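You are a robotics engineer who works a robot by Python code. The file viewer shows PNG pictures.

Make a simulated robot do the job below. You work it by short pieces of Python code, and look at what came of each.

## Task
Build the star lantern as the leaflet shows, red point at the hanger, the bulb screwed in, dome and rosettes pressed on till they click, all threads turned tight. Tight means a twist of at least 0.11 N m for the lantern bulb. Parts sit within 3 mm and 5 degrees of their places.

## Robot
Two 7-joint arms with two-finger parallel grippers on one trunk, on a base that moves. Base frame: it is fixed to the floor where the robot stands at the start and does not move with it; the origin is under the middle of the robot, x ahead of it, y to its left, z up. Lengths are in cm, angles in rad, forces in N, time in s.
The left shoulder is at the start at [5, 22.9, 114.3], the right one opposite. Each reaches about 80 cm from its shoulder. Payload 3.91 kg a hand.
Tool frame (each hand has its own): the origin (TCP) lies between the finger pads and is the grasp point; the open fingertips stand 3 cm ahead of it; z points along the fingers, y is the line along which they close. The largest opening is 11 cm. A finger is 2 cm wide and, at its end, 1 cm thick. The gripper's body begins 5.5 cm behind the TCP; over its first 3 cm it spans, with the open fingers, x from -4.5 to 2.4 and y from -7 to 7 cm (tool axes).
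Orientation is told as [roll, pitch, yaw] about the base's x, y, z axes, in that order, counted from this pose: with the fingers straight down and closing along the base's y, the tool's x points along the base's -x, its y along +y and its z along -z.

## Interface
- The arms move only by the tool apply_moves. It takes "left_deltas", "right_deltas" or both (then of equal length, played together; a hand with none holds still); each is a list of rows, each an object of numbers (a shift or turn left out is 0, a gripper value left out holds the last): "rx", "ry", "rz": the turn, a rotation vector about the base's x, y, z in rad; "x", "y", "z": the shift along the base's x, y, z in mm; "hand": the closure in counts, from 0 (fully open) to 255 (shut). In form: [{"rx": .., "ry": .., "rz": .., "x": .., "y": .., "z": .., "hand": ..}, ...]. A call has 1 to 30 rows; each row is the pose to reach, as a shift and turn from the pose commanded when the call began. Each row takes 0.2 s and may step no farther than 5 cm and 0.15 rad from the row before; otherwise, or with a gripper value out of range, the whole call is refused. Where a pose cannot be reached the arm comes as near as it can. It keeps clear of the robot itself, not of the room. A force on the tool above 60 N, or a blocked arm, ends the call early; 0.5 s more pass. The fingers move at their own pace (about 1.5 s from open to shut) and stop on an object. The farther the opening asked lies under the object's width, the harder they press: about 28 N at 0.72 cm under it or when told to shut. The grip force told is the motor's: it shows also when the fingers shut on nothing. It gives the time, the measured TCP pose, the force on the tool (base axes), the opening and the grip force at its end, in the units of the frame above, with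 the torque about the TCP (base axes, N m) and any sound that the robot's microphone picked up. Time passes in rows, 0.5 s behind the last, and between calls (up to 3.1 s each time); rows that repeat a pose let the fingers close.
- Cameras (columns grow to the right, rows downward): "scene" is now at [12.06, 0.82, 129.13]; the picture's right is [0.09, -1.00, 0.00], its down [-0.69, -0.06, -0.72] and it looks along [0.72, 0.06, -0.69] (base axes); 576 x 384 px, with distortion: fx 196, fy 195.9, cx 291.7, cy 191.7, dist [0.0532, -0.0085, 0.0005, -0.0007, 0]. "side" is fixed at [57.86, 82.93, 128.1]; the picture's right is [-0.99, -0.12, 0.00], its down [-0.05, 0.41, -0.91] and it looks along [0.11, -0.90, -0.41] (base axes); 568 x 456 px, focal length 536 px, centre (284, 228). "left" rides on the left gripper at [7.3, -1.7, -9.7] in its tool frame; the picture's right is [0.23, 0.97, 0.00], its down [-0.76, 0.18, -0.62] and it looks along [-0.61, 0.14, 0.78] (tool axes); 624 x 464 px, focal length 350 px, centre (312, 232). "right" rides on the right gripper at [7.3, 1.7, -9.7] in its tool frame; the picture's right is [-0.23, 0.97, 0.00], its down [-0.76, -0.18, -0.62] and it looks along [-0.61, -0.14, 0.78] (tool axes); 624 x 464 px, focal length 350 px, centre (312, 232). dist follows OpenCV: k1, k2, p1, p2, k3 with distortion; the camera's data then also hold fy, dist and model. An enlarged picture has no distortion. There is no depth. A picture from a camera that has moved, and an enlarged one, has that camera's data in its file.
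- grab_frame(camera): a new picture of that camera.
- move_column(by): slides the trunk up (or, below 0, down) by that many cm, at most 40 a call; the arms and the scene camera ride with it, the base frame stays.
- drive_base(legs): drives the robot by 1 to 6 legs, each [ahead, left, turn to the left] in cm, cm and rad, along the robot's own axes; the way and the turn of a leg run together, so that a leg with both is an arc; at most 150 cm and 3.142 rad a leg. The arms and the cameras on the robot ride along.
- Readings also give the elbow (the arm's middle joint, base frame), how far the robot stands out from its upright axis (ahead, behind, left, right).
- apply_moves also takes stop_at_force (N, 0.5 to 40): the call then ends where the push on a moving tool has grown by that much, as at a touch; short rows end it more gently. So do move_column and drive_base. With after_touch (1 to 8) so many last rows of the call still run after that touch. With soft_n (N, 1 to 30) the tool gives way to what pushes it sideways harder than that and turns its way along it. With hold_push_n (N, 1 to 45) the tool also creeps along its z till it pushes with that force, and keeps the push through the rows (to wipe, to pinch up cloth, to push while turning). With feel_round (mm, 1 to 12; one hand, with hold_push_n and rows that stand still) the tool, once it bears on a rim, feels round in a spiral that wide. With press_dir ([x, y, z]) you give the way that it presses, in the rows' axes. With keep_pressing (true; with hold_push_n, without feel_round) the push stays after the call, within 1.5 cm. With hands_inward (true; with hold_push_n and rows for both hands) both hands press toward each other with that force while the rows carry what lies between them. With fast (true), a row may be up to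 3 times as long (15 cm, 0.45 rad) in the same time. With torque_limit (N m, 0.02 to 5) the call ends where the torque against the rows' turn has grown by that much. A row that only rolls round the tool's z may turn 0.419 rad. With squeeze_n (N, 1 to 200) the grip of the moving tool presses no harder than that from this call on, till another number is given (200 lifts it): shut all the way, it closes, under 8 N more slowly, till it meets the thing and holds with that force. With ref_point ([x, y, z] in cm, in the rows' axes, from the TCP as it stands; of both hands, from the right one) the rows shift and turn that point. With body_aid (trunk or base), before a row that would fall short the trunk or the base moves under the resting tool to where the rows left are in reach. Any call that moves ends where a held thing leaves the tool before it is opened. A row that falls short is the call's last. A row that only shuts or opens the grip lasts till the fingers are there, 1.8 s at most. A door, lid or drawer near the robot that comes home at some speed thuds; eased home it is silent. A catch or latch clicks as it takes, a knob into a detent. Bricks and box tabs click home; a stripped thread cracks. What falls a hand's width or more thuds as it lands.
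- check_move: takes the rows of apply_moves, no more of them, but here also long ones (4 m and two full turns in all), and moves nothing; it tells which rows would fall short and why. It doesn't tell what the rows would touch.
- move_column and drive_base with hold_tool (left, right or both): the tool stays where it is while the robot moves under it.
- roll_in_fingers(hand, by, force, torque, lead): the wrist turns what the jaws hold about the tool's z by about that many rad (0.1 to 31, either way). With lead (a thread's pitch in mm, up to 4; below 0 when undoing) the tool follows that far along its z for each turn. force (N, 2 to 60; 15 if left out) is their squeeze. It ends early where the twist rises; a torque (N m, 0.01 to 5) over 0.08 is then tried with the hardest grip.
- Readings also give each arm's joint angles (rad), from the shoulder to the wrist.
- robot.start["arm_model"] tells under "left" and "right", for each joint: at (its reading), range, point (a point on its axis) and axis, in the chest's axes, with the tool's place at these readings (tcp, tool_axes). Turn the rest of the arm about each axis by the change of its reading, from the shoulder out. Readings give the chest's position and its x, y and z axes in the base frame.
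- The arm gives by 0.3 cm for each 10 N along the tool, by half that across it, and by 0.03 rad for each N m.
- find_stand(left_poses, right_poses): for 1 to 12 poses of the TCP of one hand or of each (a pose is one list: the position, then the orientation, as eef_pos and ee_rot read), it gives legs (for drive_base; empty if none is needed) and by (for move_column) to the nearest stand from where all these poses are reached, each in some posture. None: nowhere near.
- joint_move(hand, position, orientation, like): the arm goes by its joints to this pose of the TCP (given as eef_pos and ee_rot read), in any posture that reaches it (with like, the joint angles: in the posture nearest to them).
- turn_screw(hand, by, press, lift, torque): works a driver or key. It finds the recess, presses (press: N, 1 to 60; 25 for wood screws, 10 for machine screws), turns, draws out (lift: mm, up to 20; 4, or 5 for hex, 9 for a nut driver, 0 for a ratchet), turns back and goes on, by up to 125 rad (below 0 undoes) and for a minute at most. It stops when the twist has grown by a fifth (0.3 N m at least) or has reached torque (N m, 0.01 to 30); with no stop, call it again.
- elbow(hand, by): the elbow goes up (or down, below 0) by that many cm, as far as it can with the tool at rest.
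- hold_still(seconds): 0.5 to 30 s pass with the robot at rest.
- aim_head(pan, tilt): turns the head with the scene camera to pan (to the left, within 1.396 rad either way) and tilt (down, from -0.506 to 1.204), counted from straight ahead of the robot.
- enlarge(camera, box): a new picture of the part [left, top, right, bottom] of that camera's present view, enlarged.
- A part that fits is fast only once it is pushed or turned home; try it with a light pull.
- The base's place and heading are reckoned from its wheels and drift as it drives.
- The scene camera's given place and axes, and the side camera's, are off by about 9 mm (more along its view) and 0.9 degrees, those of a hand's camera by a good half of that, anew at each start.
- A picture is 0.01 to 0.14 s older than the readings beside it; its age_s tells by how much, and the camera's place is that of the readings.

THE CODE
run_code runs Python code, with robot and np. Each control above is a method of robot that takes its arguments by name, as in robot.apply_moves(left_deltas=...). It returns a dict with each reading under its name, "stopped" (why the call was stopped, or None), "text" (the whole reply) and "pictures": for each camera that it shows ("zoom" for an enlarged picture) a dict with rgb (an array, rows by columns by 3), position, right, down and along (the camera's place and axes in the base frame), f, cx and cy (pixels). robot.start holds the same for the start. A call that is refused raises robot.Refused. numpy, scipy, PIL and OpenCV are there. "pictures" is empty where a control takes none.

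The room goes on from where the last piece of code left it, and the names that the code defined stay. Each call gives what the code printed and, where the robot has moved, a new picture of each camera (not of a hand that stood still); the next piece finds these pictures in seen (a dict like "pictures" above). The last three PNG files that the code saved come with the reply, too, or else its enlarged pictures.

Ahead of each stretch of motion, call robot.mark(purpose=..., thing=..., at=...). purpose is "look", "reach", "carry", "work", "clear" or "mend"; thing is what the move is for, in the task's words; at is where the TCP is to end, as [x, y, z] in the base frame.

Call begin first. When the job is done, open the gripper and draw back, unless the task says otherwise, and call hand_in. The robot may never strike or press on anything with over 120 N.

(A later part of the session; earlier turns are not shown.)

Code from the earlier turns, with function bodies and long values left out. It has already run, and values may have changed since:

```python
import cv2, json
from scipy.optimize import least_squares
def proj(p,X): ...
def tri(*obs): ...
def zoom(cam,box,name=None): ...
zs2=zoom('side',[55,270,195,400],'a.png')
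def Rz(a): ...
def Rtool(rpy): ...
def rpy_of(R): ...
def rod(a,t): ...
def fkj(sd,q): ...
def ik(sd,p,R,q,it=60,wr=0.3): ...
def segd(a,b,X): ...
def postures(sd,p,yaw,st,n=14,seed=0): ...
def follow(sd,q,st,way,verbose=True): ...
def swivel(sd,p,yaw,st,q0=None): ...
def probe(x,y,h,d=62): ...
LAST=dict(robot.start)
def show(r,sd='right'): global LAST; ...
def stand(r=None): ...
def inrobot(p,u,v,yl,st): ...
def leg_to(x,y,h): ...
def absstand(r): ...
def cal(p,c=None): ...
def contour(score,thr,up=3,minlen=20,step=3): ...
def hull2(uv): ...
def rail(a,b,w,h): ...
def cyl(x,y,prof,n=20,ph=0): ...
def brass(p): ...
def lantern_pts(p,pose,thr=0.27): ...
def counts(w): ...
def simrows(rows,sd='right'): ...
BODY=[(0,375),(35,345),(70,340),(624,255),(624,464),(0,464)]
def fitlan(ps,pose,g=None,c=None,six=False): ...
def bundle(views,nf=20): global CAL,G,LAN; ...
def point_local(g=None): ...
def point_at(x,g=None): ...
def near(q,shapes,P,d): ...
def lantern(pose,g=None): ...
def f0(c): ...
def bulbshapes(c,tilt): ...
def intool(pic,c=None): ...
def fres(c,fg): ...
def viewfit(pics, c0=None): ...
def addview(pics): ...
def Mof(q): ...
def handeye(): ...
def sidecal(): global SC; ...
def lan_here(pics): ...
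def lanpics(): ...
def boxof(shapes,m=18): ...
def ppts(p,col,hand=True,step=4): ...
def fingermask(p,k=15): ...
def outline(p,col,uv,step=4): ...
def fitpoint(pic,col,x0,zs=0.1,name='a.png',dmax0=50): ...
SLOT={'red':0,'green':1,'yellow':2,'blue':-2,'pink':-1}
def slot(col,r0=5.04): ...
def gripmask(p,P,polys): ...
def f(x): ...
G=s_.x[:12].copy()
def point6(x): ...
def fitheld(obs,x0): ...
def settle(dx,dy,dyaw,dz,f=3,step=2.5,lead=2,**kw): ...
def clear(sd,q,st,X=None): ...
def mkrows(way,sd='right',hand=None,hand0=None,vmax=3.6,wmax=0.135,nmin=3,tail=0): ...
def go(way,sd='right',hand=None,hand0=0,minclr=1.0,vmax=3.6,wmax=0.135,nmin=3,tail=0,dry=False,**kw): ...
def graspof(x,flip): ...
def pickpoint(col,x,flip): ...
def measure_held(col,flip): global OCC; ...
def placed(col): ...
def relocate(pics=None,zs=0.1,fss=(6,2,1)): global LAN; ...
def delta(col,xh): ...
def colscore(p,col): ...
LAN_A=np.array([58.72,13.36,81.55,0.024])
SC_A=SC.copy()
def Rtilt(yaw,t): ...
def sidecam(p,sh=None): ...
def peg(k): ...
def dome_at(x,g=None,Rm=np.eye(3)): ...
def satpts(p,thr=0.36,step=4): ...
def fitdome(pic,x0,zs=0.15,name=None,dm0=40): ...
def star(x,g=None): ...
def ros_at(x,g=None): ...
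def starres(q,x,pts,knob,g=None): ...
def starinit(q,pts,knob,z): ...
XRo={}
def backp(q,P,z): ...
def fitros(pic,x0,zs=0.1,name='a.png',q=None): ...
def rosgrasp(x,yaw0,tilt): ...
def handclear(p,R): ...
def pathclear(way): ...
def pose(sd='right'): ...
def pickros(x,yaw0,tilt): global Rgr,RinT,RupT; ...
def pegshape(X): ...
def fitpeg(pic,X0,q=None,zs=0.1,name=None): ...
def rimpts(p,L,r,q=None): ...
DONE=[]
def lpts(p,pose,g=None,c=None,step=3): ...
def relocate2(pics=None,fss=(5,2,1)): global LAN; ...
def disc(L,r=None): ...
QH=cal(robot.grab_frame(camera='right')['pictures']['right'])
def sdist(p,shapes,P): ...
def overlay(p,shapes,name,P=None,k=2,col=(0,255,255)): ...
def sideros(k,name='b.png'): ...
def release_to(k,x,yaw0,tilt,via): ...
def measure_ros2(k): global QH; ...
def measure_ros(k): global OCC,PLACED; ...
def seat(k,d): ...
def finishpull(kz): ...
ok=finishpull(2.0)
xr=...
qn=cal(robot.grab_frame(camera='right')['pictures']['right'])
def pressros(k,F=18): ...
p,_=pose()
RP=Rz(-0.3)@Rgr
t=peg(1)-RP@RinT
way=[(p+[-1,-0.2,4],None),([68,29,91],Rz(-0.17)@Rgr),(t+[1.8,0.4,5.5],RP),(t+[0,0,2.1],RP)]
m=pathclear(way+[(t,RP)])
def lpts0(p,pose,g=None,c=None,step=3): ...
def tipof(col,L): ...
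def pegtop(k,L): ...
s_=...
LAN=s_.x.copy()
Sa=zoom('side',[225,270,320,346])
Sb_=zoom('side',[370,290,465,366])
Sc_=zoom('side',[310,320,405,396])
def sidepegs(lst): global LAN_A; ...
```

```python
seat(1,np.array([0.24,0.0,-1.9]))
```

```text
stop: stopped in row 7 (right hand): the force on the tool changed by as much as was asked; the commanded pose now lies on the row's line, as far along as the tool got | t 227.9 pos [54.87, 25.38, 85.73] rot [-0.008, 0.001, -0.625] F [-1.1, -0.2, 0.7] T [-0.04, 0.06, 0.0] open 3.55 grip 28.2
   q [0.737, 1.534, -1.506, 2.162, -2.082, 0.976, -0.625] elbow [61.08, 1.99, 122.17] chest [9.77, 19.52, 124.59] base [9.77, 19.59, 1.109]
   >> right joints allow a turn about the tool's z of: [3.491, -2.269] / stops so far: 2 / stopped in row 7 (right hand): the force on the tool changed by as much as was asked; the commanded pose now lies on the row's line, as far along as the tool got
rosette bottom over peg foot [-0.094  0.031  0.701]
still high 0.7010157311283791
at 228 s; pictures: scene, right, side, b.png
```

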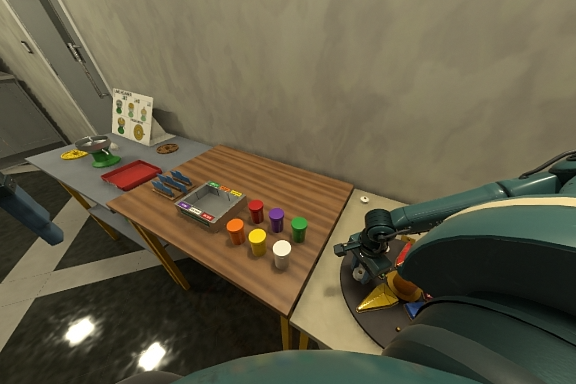

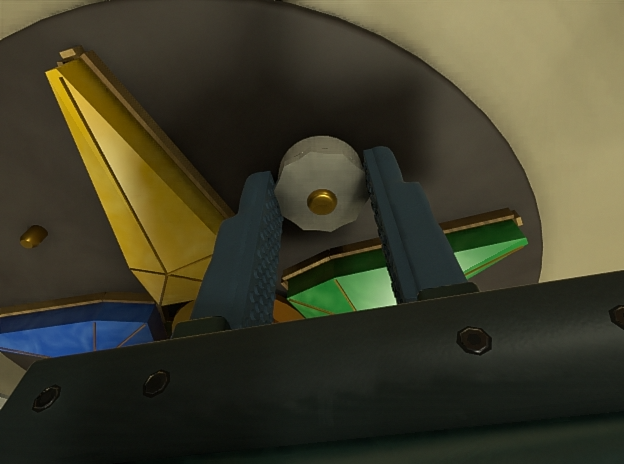

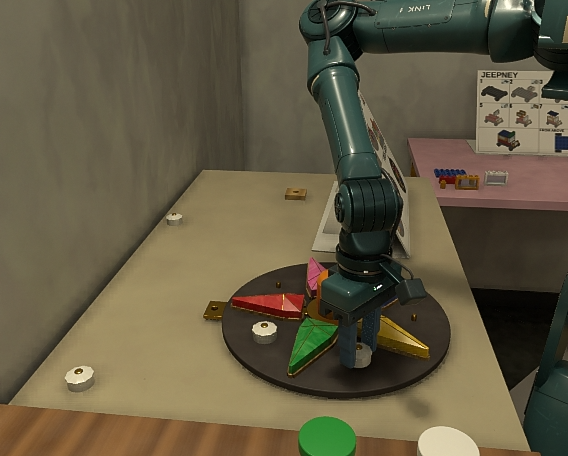

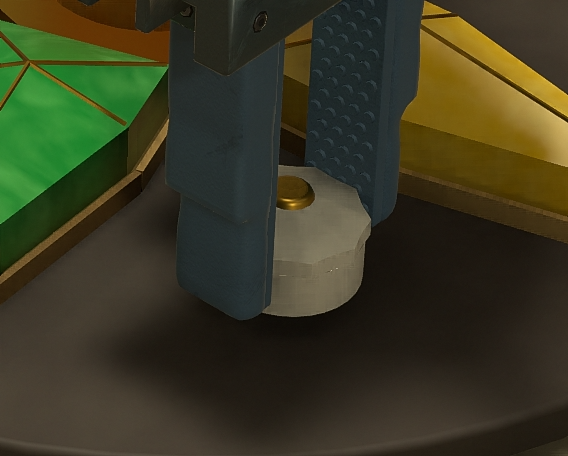

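```python
d=measure_ros2(1)
```

```text
rosette [54.886 25.325 82.298  0.001] fit 0.63 158
check in tool [0.032 0.019 3.391] [0.035 0.013 3.391]
LAN [58.858 13.786 81.485  0.022] fit 0.27 [278, 111] [0, 16]
move [-0.035 -0.039 -0.813]
at 228 s; pictures: c.png, a.png, b.png
```

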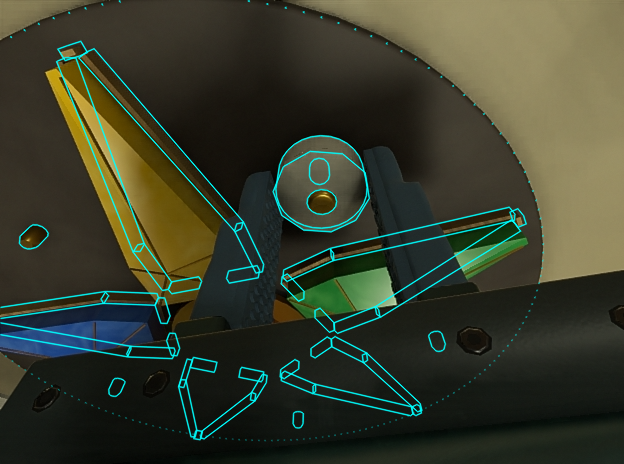

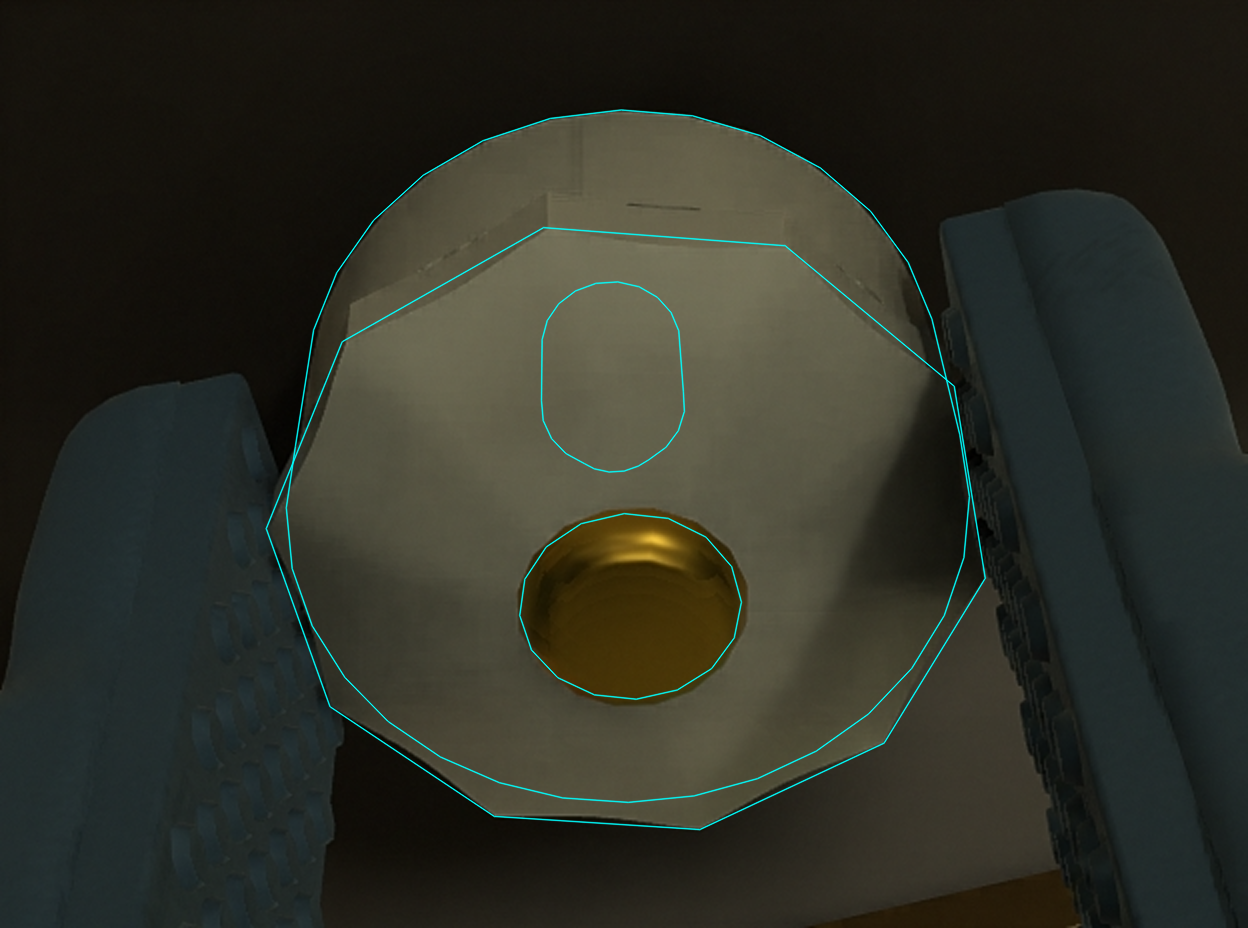

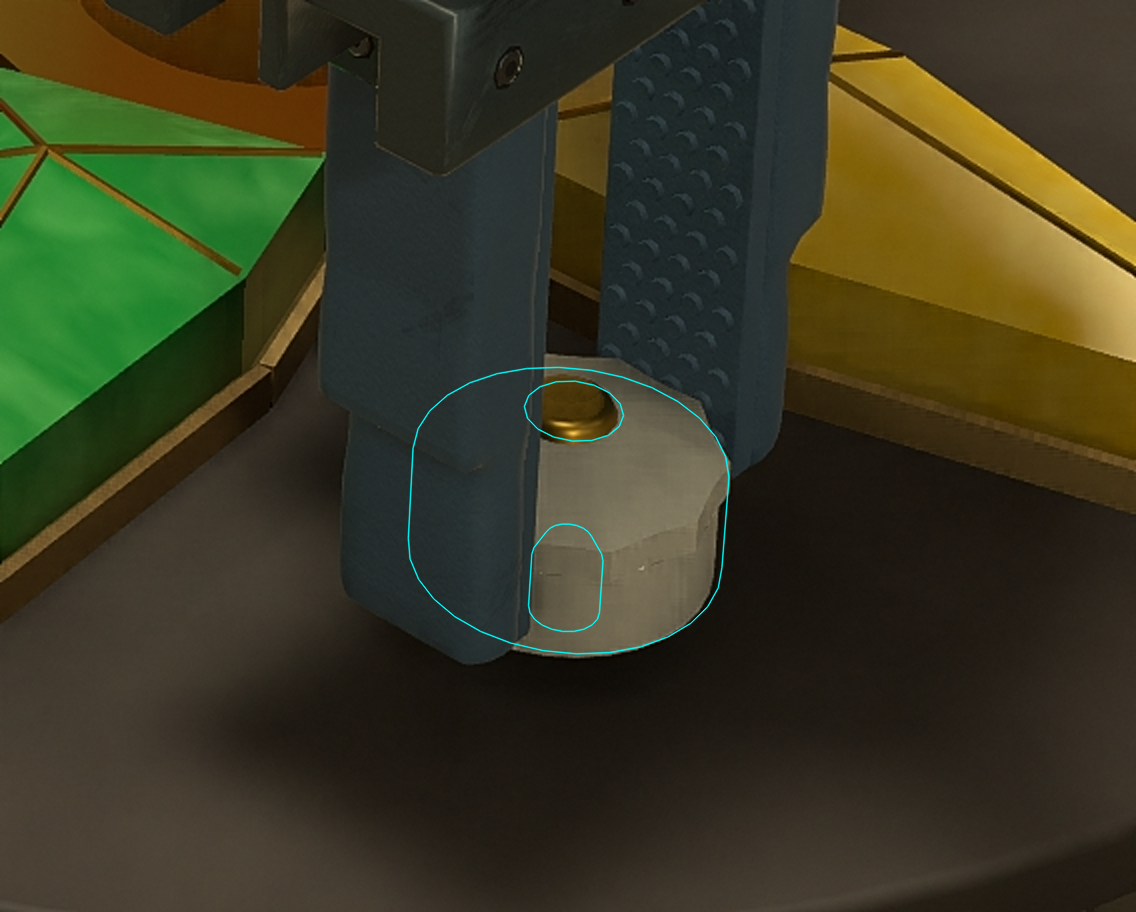

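```python
def seat(k,d,f=4):
    r=settle(d[0],d[1],0,-d[2]+0.25,f=f,step=2.2);sideros(k);p,R=pose();h=(p+R@RinT-peg(k))[2]
    if h<0.45: print('pressed:',pressros(k))
    else: print('still high',h)
seat(1,np.array([-0.09,-0.02,-0.8]),f=5)
```

```text
stop: stopped in row 5 (right hand): the force on the tool changed by as much as was asked; the commanded pose now lies on the row's line, as far along as the tool got | t 229.6 pos [54.85, 25.26, 85.02] rot [-0.008, 0.003, -0.625] F [-3.0, -0.5, 1.8] T [-0.02, 0.09, -0.02] open 3.55 grip 28.1
   q [0.726, 1.522, -1.511, 2.147, -2.093, 0.963, -0.621] elbow [60.98, 2.21, 122.14] chest [9.74, 19.51, 124.58] base [9.77, 19.59, 1.109]
   >> right joints allow a turn about the tool's z of: [3.491, -2.269] / stops so far: 2 / stopped in row 5 (right hand): the force on the tool changed by as much as was asked; the commanded pose now lies on the row's line, as far along as the tool got
rosette bottom over peg foot [-0.044  0.003  0.314]
stop: None | t 230.7 pos [54.86, 25.44, 84.87] rot [-0.003, 0.004, -0.625] F [-5.7, -4.3, 19.0] T [0.01, 0.07, -0.05] open 3.55 grip 27.9
   q [0.721, 1.518, -1.513, 2.143, -2.1, 0.956, -0.618] elbow [60.98, 2.21, 122.14] chest [9.48, 19.45, 124.58] base [9.77, 19.59, 1.109]
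   >> right joints allow a turn about the tool's z of: [3.491, -2.269] / heard: snap / stops so far: 2
rosette bottom over peg foot [-0.226  0.021  0.041]
stop: None | t 233.4 pos [54.92, 25.3, 85.17] rot [-0.001, 0.006, -0.623] F [-0.4, 0.6, -7.1] T [0.1, 0.02, 0.04] open 3.55 grip 28.0
   q [0.723, 1.532, -1.506, 2.154, -2.091, 0.958, -0.625] elbow [61.26, 2.02, 122.46] chest [9.88, 19.61, 124.55] base [9.77, 19.59, 1.109]
   >> right joints allow a turn about the tool's z of: [3.491, -2.269] / stops so far: 2
rosette bottom over peg foot [ 0.121 -0.06   0.399]
pressed: False
at 233 s; pictures: scene, right, side, a.png, b.png
```

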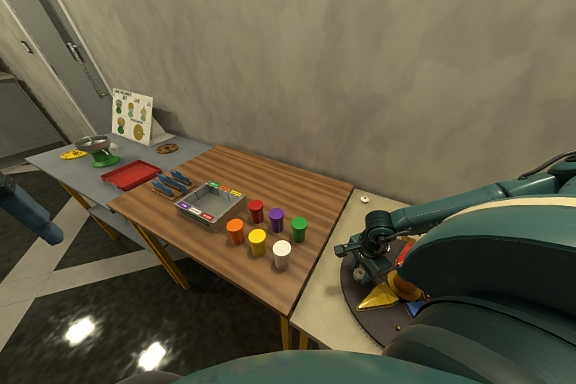

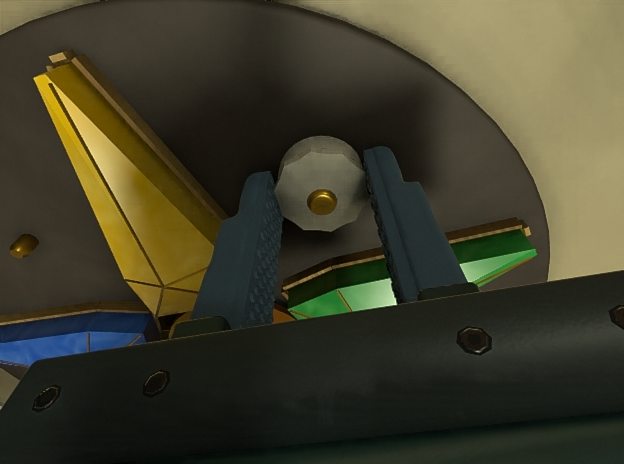

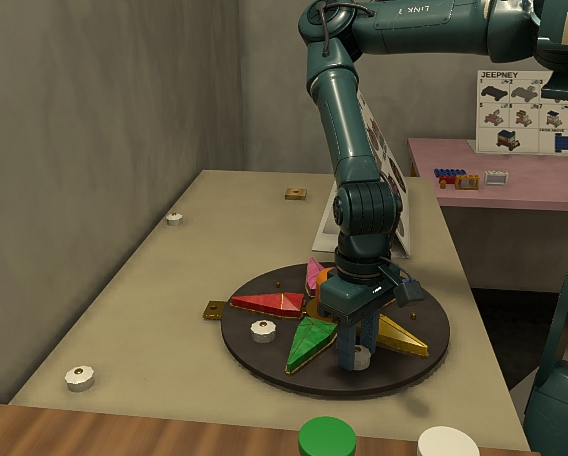

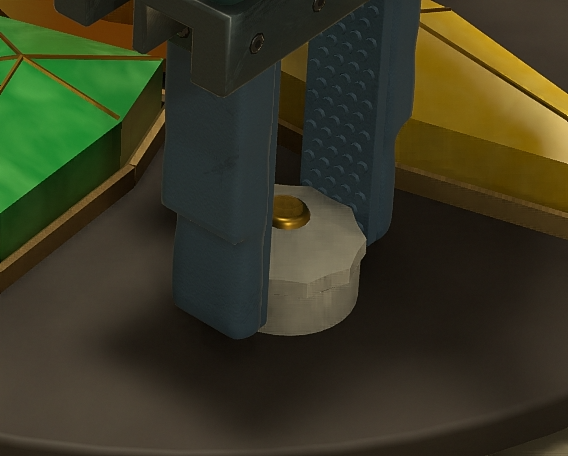

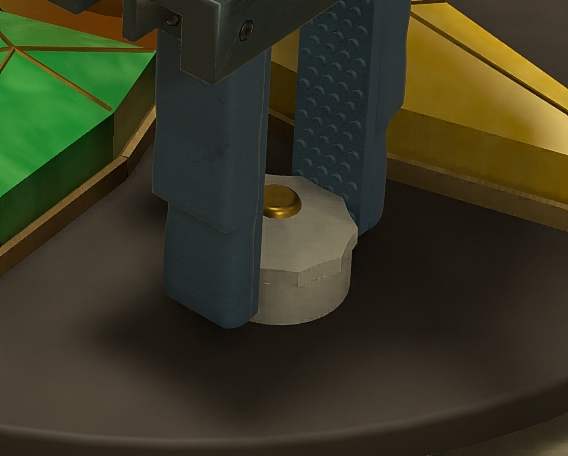

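```python
r=show(robot.apply_moves(right_deltas=[dict(z=-1.3),dict(z=-2.6),dict(z=-3.9),dict(z=-4.9)]))
def pressros(k,F=18):
    p,_=pose();robot.mark(purpose='work',thing='rosette',at=[float(p[0]),float(p[1]),float(p[2]-0.15)])
    r=show(robot.apply_moves(right_deltas=[{} for _ in range(5)],hold_push_n=F,press_dir=[0,0,-1]));sideros(k,'a.png')
    if 'snap' not in r['text'] and 'click' not in r['text']: return False
    z=(r['right_contact_force'][2]+2.5)/3.0
    show(robot.apply_moves(right_deltas=[dict(z=z*0.5),dict(z=z*0.9),dict(z=z),dict(z=z),dict(z=z)]))
    ok=finishpull(3.1);sideros(k,'b.png');return ok
XRo['r3']=np.array([91.25,33.05,80.17,-0.097])
assert abs(r['right_contact_force'][2])<4
xr=release_to(1,XRo['r3'],0.4,0.4,[([66,28,92],Rtilt(-0.25,0.1)),([80,30,91.5],Rtilt(0.3,0.3))])
```

```text
stop: None | t 234.3 pos [54.95, 25.37, 85.05] rot [-0.004, 0.0, -0.625] F [-0.2, -0.9, -0.6] T [0.0, 0.01, 0.01] open 3.55 grip 27.8
   q [0.719, 1.518, -1.506, 2.145, -2.105, 0.965, -0.614] elbow [61.59, 2.14, 121.67] chest [9.85, 19.58, 124.57] base [9.77, 19.59, 1.109]
   >> right joints allow a turn about the tool's z of: [3.491, -2.269] / stops so far: 2
[90.459 32.585 83.673] 0.5313185307179586
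hand to lantern {'body': 4.3, 'cam': 13.6, 'arm': 13.9, 'fing': 0.7}
sim: 15 rows q [ 0.87  1.07 -1.28  0.71 -1.61  0.72 -2.94] elbow [ 62.  14. 114.] min clr (14.0, 'up') err 0.01
stop: None | t 235.0 pos [54.95, 25.4, 85.06] rot [-0.004, 0.0, -0.625] F [0.5, 0.6, 0.1] T [-0.01, -0.01, 0.01] open 4.78 grip 0.0
   q [0.719, 1.518, -1.506, 2.145, -2.103, 0.963, -0.614] elbow [61.59, 2.14, 121.67] chest [9.83, 19.61, 124.56] base [9.77, 19.6, 1.109]
   >> right joints allow a turn about the tool's z of: [3.491, -2.269] / stops so far: 2
sim: 14 rows q [ 0.89  1.25 -1.29  1.   -1.7   0.77 -2.76] elbow [ 63.  10. 118.] min clr (14.0, 'up') err 0.01
stop: None | t 238.4 pos [88.81, 31.61, 87.81] rot [0.0, -0.397, 0.529] F [-0.2, 0.0, 0.1] T [-0.02, 0.0, 0.02] open 5.95 grip 0.0
   q [0.895, 1.258, -1.309, 1.014, -1.703, 0.764, -2.742] elbow [62.72, 9.27, 118.0] chest [9.76, 19.56, 124.61] base [9.77, 19.59, 1.109]
   >> right joints allow a turn about the tool's z of: [5.76, -0.175] / stops so far: 2
   clr {'up': 16.1, 'fore': 16.6, 'hand': 38.4, 'body': 42.4, 'cam': 38.7}
rosette [91.346 33.212 80.201 -0.098] fit 0.24 160
at 238 s; pictures: scene, right, side, a.png, b.png
```

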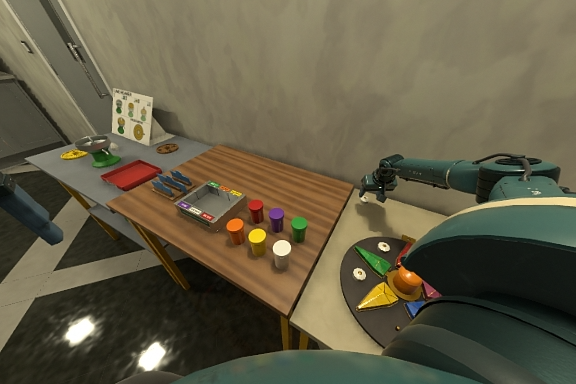

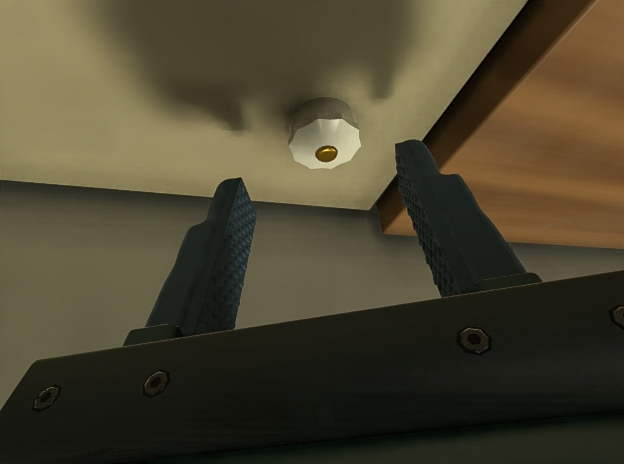

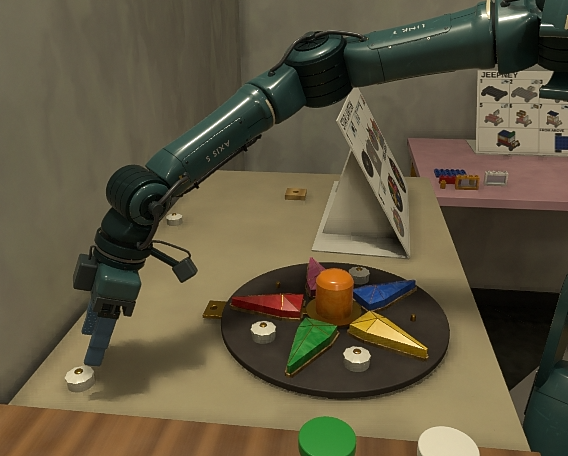

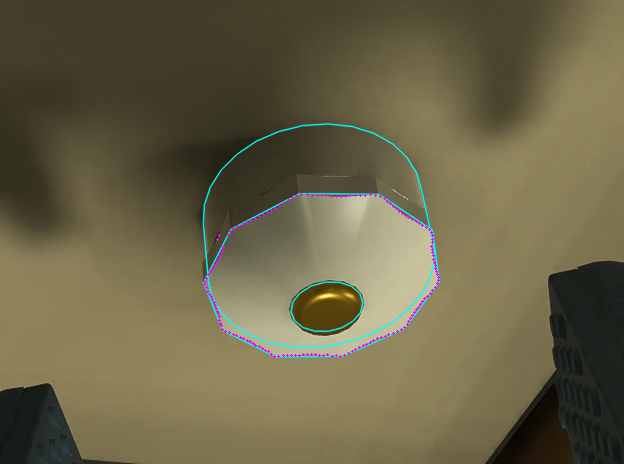

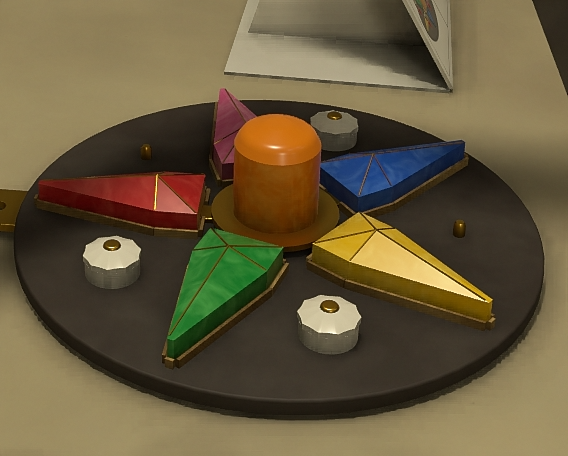

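```python
import inspect
print(LAN,LAN_A,xr,DONE)
print(pose())
```

```text
[58.858 13.786 81.485  0.022] [58.941 13.35  81.55   0.023] [91.346 33.212 80.201 -0.098] [3, 0, 1]
(array([88.881, 31.472, 87.947]), array([[-0.797, -0.503,  0.335],
       [-0.463,  0.864,  0.196],
       [-0.389,  0.001, -0.921]]))
at 238 s; pictures: none, as the robot has not moved
```

```python
pickros(xr,0.4,0.4)
LAN[:2]=[59.1,13.8];LAN_A[0]+=0.2
p,R=pose()
for dy in (-0.3,0,0.2,0.4,0.6):
    RP=Rz(dy)@Rgr;t=peg(4)-RP@RinT;print(dy,t,{k:round(float(v),1) for k,v in handclear(t,RP).items()})
print(LAST['right_joint angles'])
```

```text
sim: 7 rows q [ 0.88  1.07 -1.28  0.71 -1.61  0.72 -2.94] elbow [ 62.  14. 114.] min clr (16.3, 'up') err 0.01
stop: None | t 240.8 pos [90.56, 33.01, 83.5] rot [-0.001, -0.399, 0.526] F [-0.2, 0.0, 0.9] T [-0.01, -0.04, -0.02] open 5.68 grip 0.2
   q [0.876, 1.061, -1.276, 0.689, -1.613, 0.724, -2.941] elbow [61.77, 13.77, 114.16] chest [9.77, 19.58, 124.61] base [9.77, 19.59, 1.109]
   >> right joints allow a turn about the tool's z of: [5.934, 0.0] / stops so far: 2
   clr {'up': 19.1, 'fore': 19.6, 'hand': 40.9, 'body': 44.1, 'cam': 40.4}
rosette [91.22  33.172 80.131 -0.099] fit 0.33 119
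rest [-1.099 -1.827  0.113]
stop: None | t 241.8 pos [90.36, 32.73, 83.72] rot [0.0, -0.399, 0.535] F [-0.3, -0.3, -0.2] T [0.0, -0.01, -0.02] open 3.57 grip 28.1
   q [0.871, 1.075, -1.276, 0.71, -1.611, 0.721, -2.939] elbow [61.72, 13.62, 114.45] chest [9.77, 19.57, 124.6] base [9.77, 19.59, 1.109]
   >> right joints allow a turn about the tool's z of: [5.934, 0.0] / stops so far: 2
rosette [91.272 33.133 80.279 -0.099] fit 0.71 150
in tool [0.55  0.009 3.687]
-0.3 [68.21   6.626 85.096] {'body': 1.6, 'cam': 4.8, 'arm': 6.0, 'fing': 1.0}
0 [68.318  6.371 85.096] {'body': 2.0, 'cam': 7.1, 'arm': 8.2, 'fing': 1.1}
0.2 [68.431  6.225 85.096] {'body': 3.1, 'cam': 7.1, 'arm': 8.9, 'fing': 0.9}
0.4 [68.57   6.103 85.096] {'body': 3.9, 'cam': 7.2, 'arm': 8.8, 'fing': 0.7}
0.6 [68.731  6.012 85.096] {'body': 4.6, 'cam': 6.8, 'arm': 8.7, 'fing': 0.9}
[0.871, 1.075, -1.276, 0.71, -1.611, 0.721, -2.939]
at 242 s; pictures: scene, right, side, a.png
```

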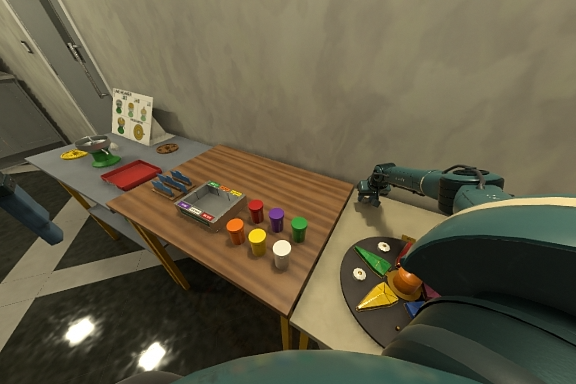

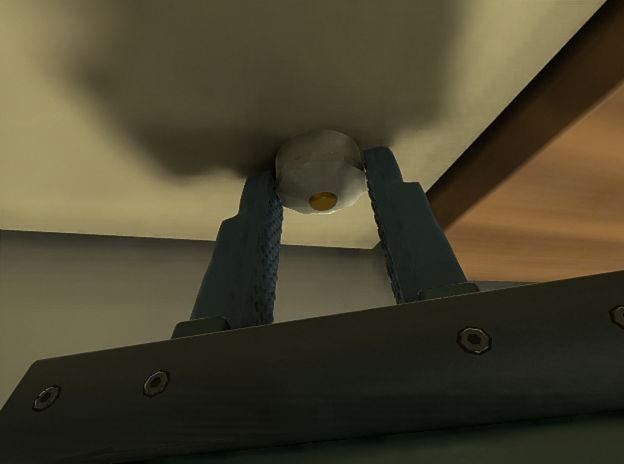

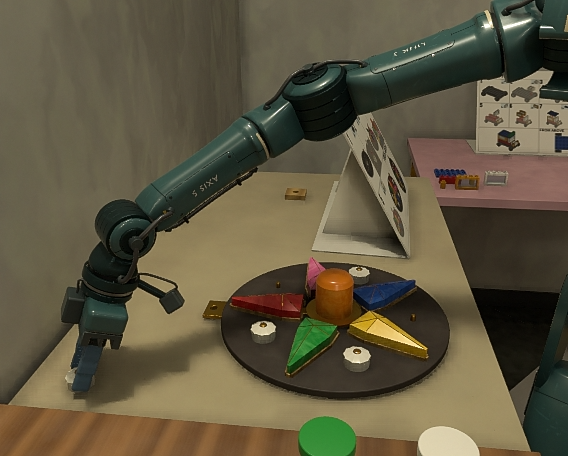

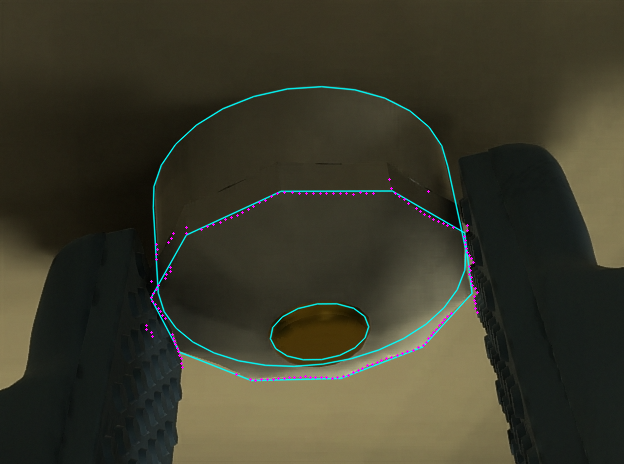

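```python
p,R=pose()
for dy in (0,0.2,0.4):
    RP=Rz(dy)@Rgr;t=peg(4)-RP@RinT
    way=[(p+[-1,-1,4],None),(np.array([80,20,91.5]),Rz(dy/2)@Rgr),(t+[1.5,0.8,5.5],RP),(t+[0,0,2.1],RP)]
    print(dy);pathclear(way)
    try: go(way,vmax=3.2,dry=True);go(way+[(t,RP)],vmax=3.2,dry=True)
    except AssertionError as e: print('ERR',e)
```

```text
0
hand to lantern {'body': 3.5, 'cam': 8.4, 'arm': 9.7, 'fing': 1.2}
sim: 15 rows q [ 1.07  2.07 -2.12  1.97 -2.49  0.28 -1.97] elbow [ 52. -10. 130.] min clr (5.1, 'fore') err 0.01
sim: 15 rows q [ 1.18  2.04 -2.24  1.92 -2.57  0.29 -1.92] elbow [ 52. -10. 128.] min clr (4.3, 'fore') err 0.01
0.2
hand to lantern {'body': 4.5, 'cam': 9.0, 'arm': 10.9, 'fing': 1.3}
sim: 15 rows q [ 1.05  2.08 -2.12  1.92 -2.13  0.17 -2.51] elbow [ 52. -10. 130.] min clr (4.1, 'fore') err 0.01
sim: 15 rows q [ 1.18  2.05 -2.24  1.87 -2.22  0.18 -2.45] elbow [ 52. -10. 128.] min clr (3.3, 'fore') err 0.01
0.4
hand to lantern {'body': 5.5, 'cam': 9.0, 'arm': 10.8, 'fing': 1.5}
sim: 15 rows q [ 0.29  1.95 -1.69  1.86 -1.72 -0.22 -2.86] elbow [ 58.  -2. 134.] min clr (4.8, 'fore') err 1.55
ERR right hand would fall short: row 10, 11, 12, 13, 14, 15 (row 10: joint 7 at its end (1 is at the shoulder); short by 0.5 cm and 0.017 rad; another posture of the arm reaches the last pose; with body_aid the robot looks for a place from which the rows are in reach)
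at 242 s; pictures: scene, side
```

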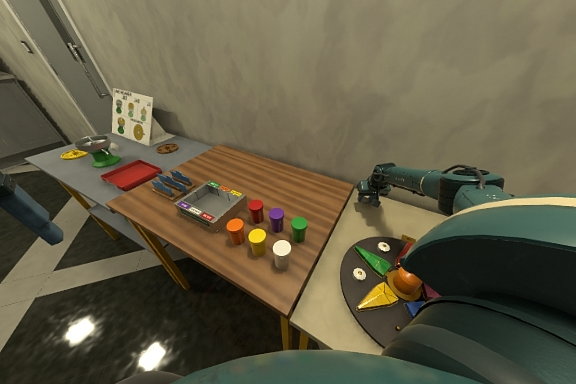

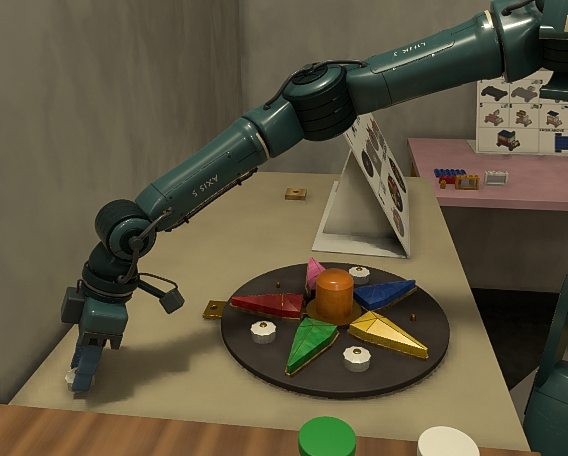

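```python
p,R=pose();RP=Rz(0.05)@Rgr;t=peg(4)-RP@RinT
way=[(p+[-1,-1,4],None),(np.array([80,20,91.5]),None),(t+[1.5,0.8,5.5],RP),(t+[0,0,2.1],RP)]
pathclear(way);go(way,vmax=3.2,dry=True)
robot.mark(purpose='carry',thing='rosette',at=[float(v) for v in t])
go(way,vmax=3.2)
d=measure_ros2(4)
```

```text
hand to lantern {'body': 3.8, 'cam': 8.5, 'arm': 10.0, 'fing': 1.3}
sim: 15 rows q [ 1.07  2.08 -2.12  1.95 -2.43  0.25 -2.07] elbow [ 52. -10. 130.] min clr (4.8, 'fore') err 0.01
sim: 15 rows q [ 1.07  2.08 -2.12  1.95 -2.43  0.25 -2.07] elbow [ 52. -10. 130.] min clr (4.8, 'fore') err 0.01
stop: None | t 245.2 pos [68.33, 6.58, 87.02] rot [-0.005, -0.402, 0.583] F [-0.3, -0.4, 0.5] T [0.01, -0.05, 0.0] open 3.57 grip 28.2
   q [1.075, 2.068, -2.129, 1.95, -2.457, 0.257, -2.051] elbow [52.03, -9.54, 130.06] chest [9.65, 19.65, 124.69] base [9.77, 19.59, 1.109]
   >> right joints allow a turn about the tool's z of: [5.934, -1.396] / stops so far: 2
   clr {'up': 19.6, 'fore': 5.0, 'hand': 7.6, 'body': 10.6, 'cam': 9.1}
rosette [69.11   7.05  83.564 -0.048] fit 0.60 160
check in tool [0.569 0.021 3.652] [0.55  0.009 3.687]
LAN [58.991 13.703 81.604  0.018] fit 0.27 [62, 136] [27, 24]
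move [-0.174 -0.338 -1.936]
at 245 s; pictures: scene, right, side, c.png, a.png, b.png
```

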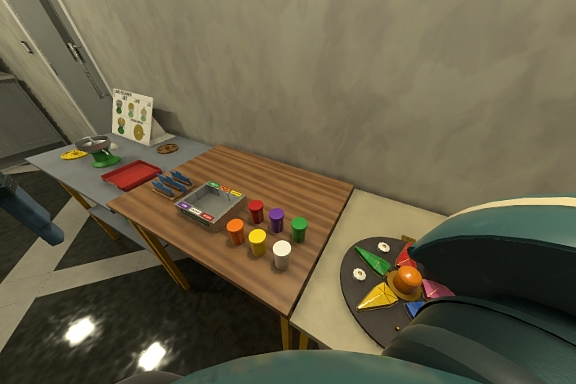

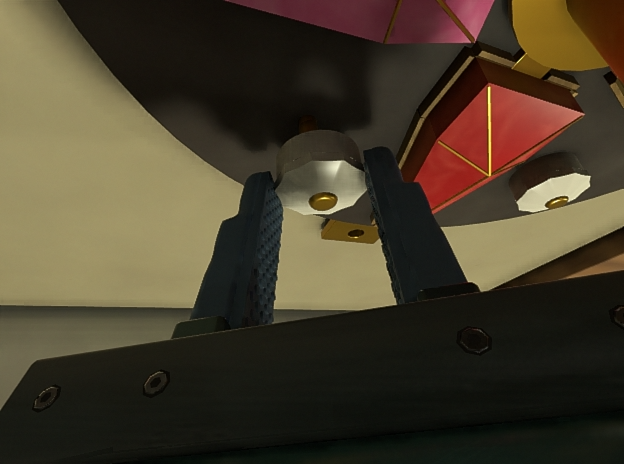

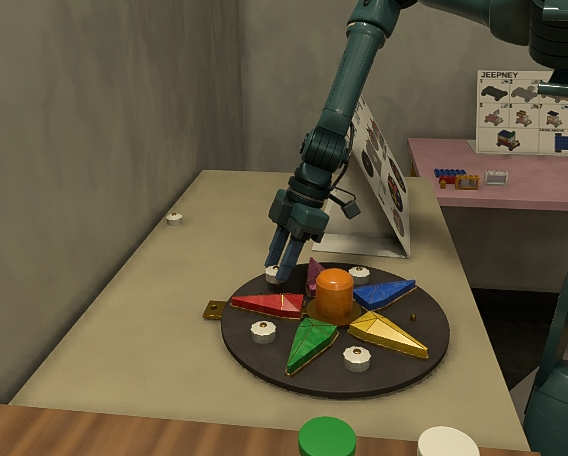

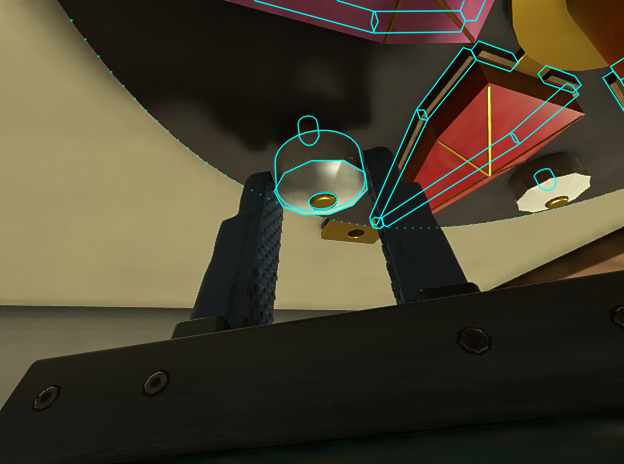

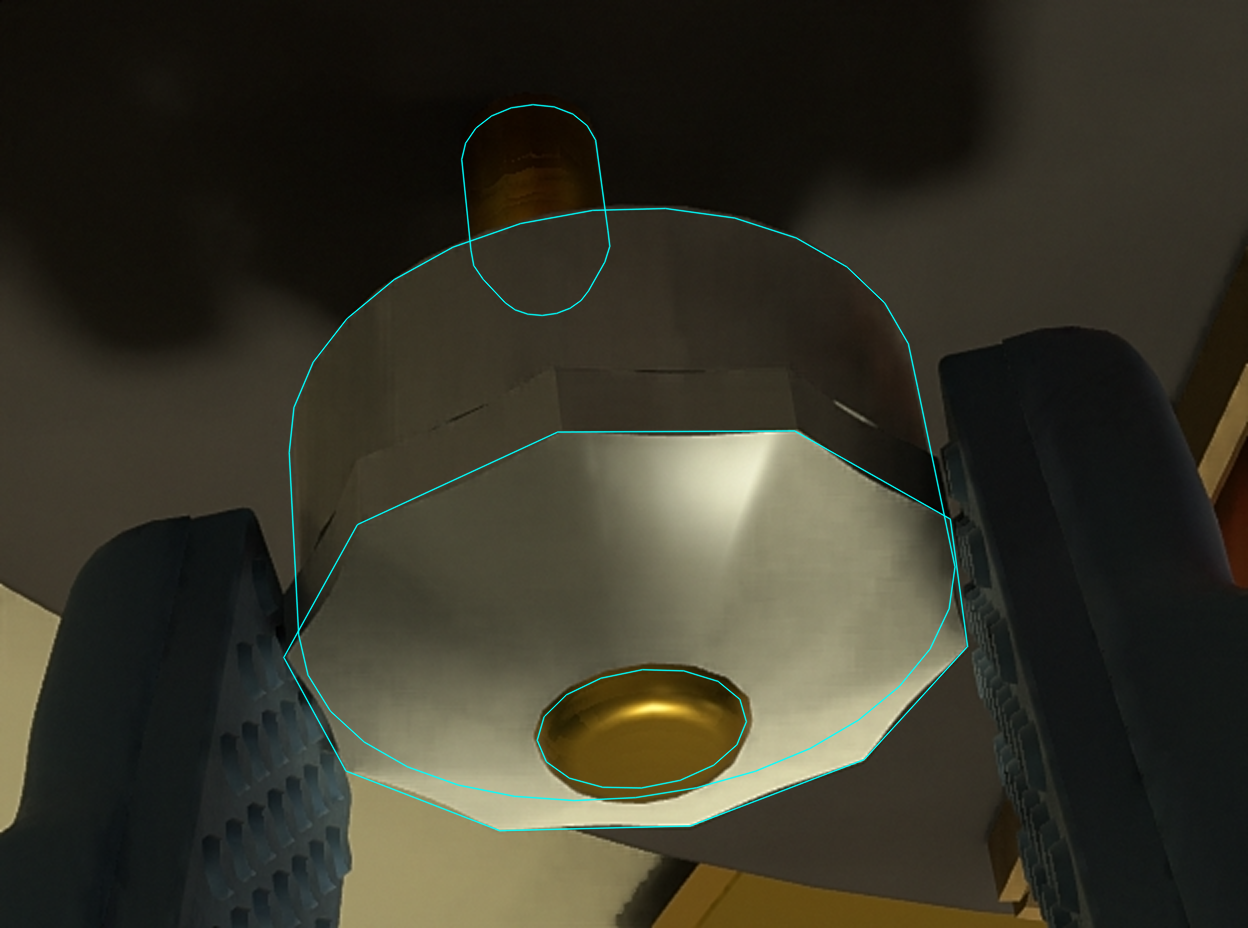

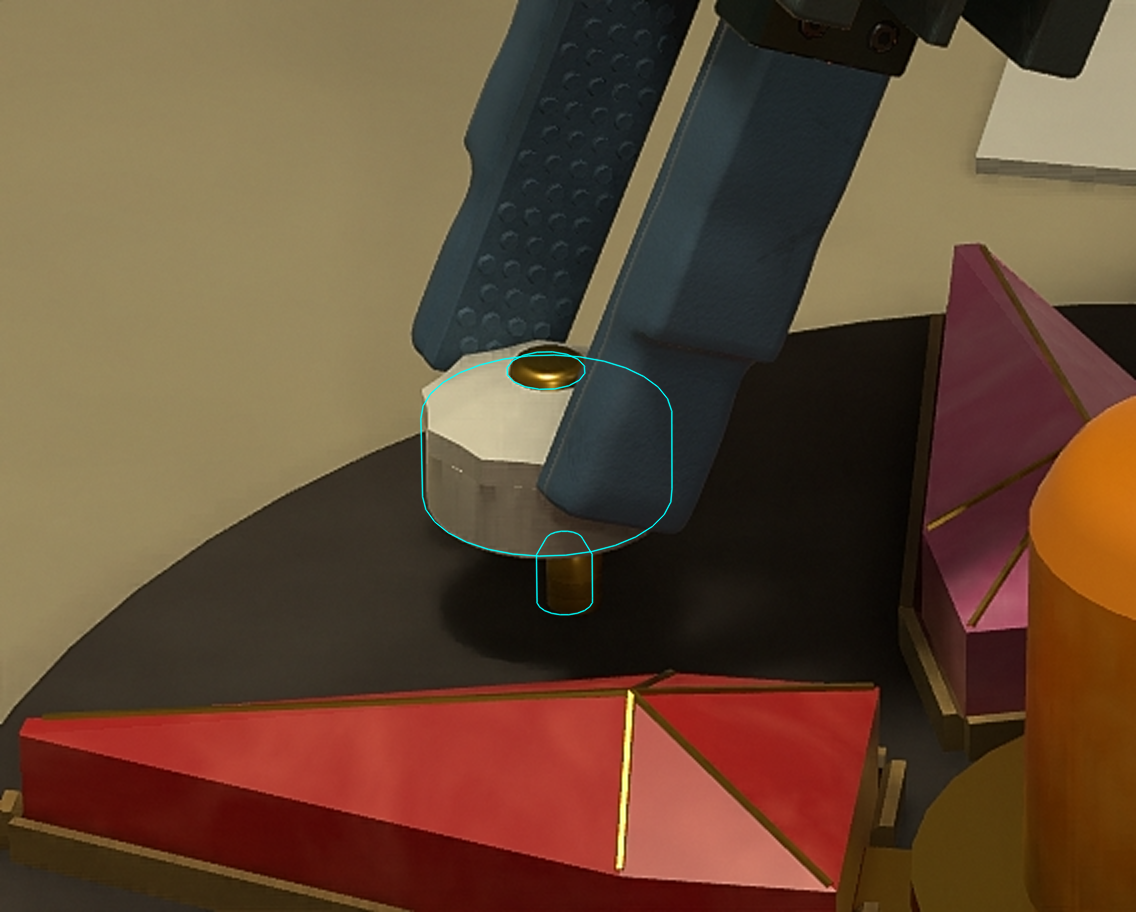

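```python
seat(4,d)
```

```text
stop: stopped in row 10 (right hand): the force on the tool changed by as much as was asked; the commanded pose now lies on the row's line, as far along as the tool got | t 247.7 pos [68.19, 6.23, 85.29] rot [-0.003, -0.402, 0.583] F [-1.1, 0.9, 1.1] T [-0.01, 0.03, -0.02] open 3.57 grip 27.7
   q [1.176, 2.049, -2.239, 1.909, -2.524, 0.251, -2.018] elbow [52.12, -9.81, 128.36] chest [9.63, 19.65, 124.68] base [9.77, 19.59, 1.109]
   >> right joints allow a turn about the tool's z of: [5.934, -1.396] / stops so far: 2 / stopped in row 10 (right hand): the force on the tool changed by as much as was asked; the commanded pose now lies on the row's line, as far along as the tool got
rosette bottom over peg foot [-0.034 -0.043  0.12 ]
stop: None | t 248.8 pos [68.08, 6.32, 85.19] rot [-0.003, -0.414, 0.586] F [-0.9, -0.5, 18.6] T [0.15, -0.06, -0.01] open 3.57 grip 28.0
   q [1.21, 2.053, -2.267, 1.902, -2.546, 0.248, -2.007] elbow [52.03, -10.0, 128.22] chest [9.61, 19.72, 124.72] base [9.77, 19.59, 1.109]
   >> right joints allow a turn about the tool's z of: [5.934, -1.396] / heard: snap / stops so far: 2
rosette bottom over peg foot [-0.116 -0.045  0.026]
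stop: None | t 249.9 pos [68.1, 6.31, 85.2] rot [0.0, -0.402, 0.586] F [-1.7, 2.1, -1.1] T [0.04, 0.01, 0.02] open 3.57 grip 27.7
   q [1.182, 2.049, -2.246, 1.906, -2.529, 0.244, -2.012] elbow [52.25, -9.71, 128.48] chest [9.74, 19.58, 124.62] base [9.77, 19.59, 1.109]
   >> right joints allow a turn about the tool's z of: [5.934, -1.396] / stops so far: 2
stop: None | t 250.8 pos [68.1, 6.3, 85.21] rot [0.0, -0.4, 0.584] F [-2.3, 2.3, -3.0] T [0.09, 0.07, 0.01] open 3.57 grip 27.8
   q [1.176, 2.047, -2.243, 1.908, -2.525, 0.246, -2.012] elbow [52.28, -9.96, 128.54] chest [9.76, 19.56, 124.62] base [9.77, 19.59, 1.109]
   >> right joints allow a turn about the tool's z of: [5.934, -1.396] / stops so far: 2
rosette bottom over peg foot [-0.121  0.033 -0.066]
pressed: True
at 251 s; pictures: scene, right, side, a.png, b.png
```

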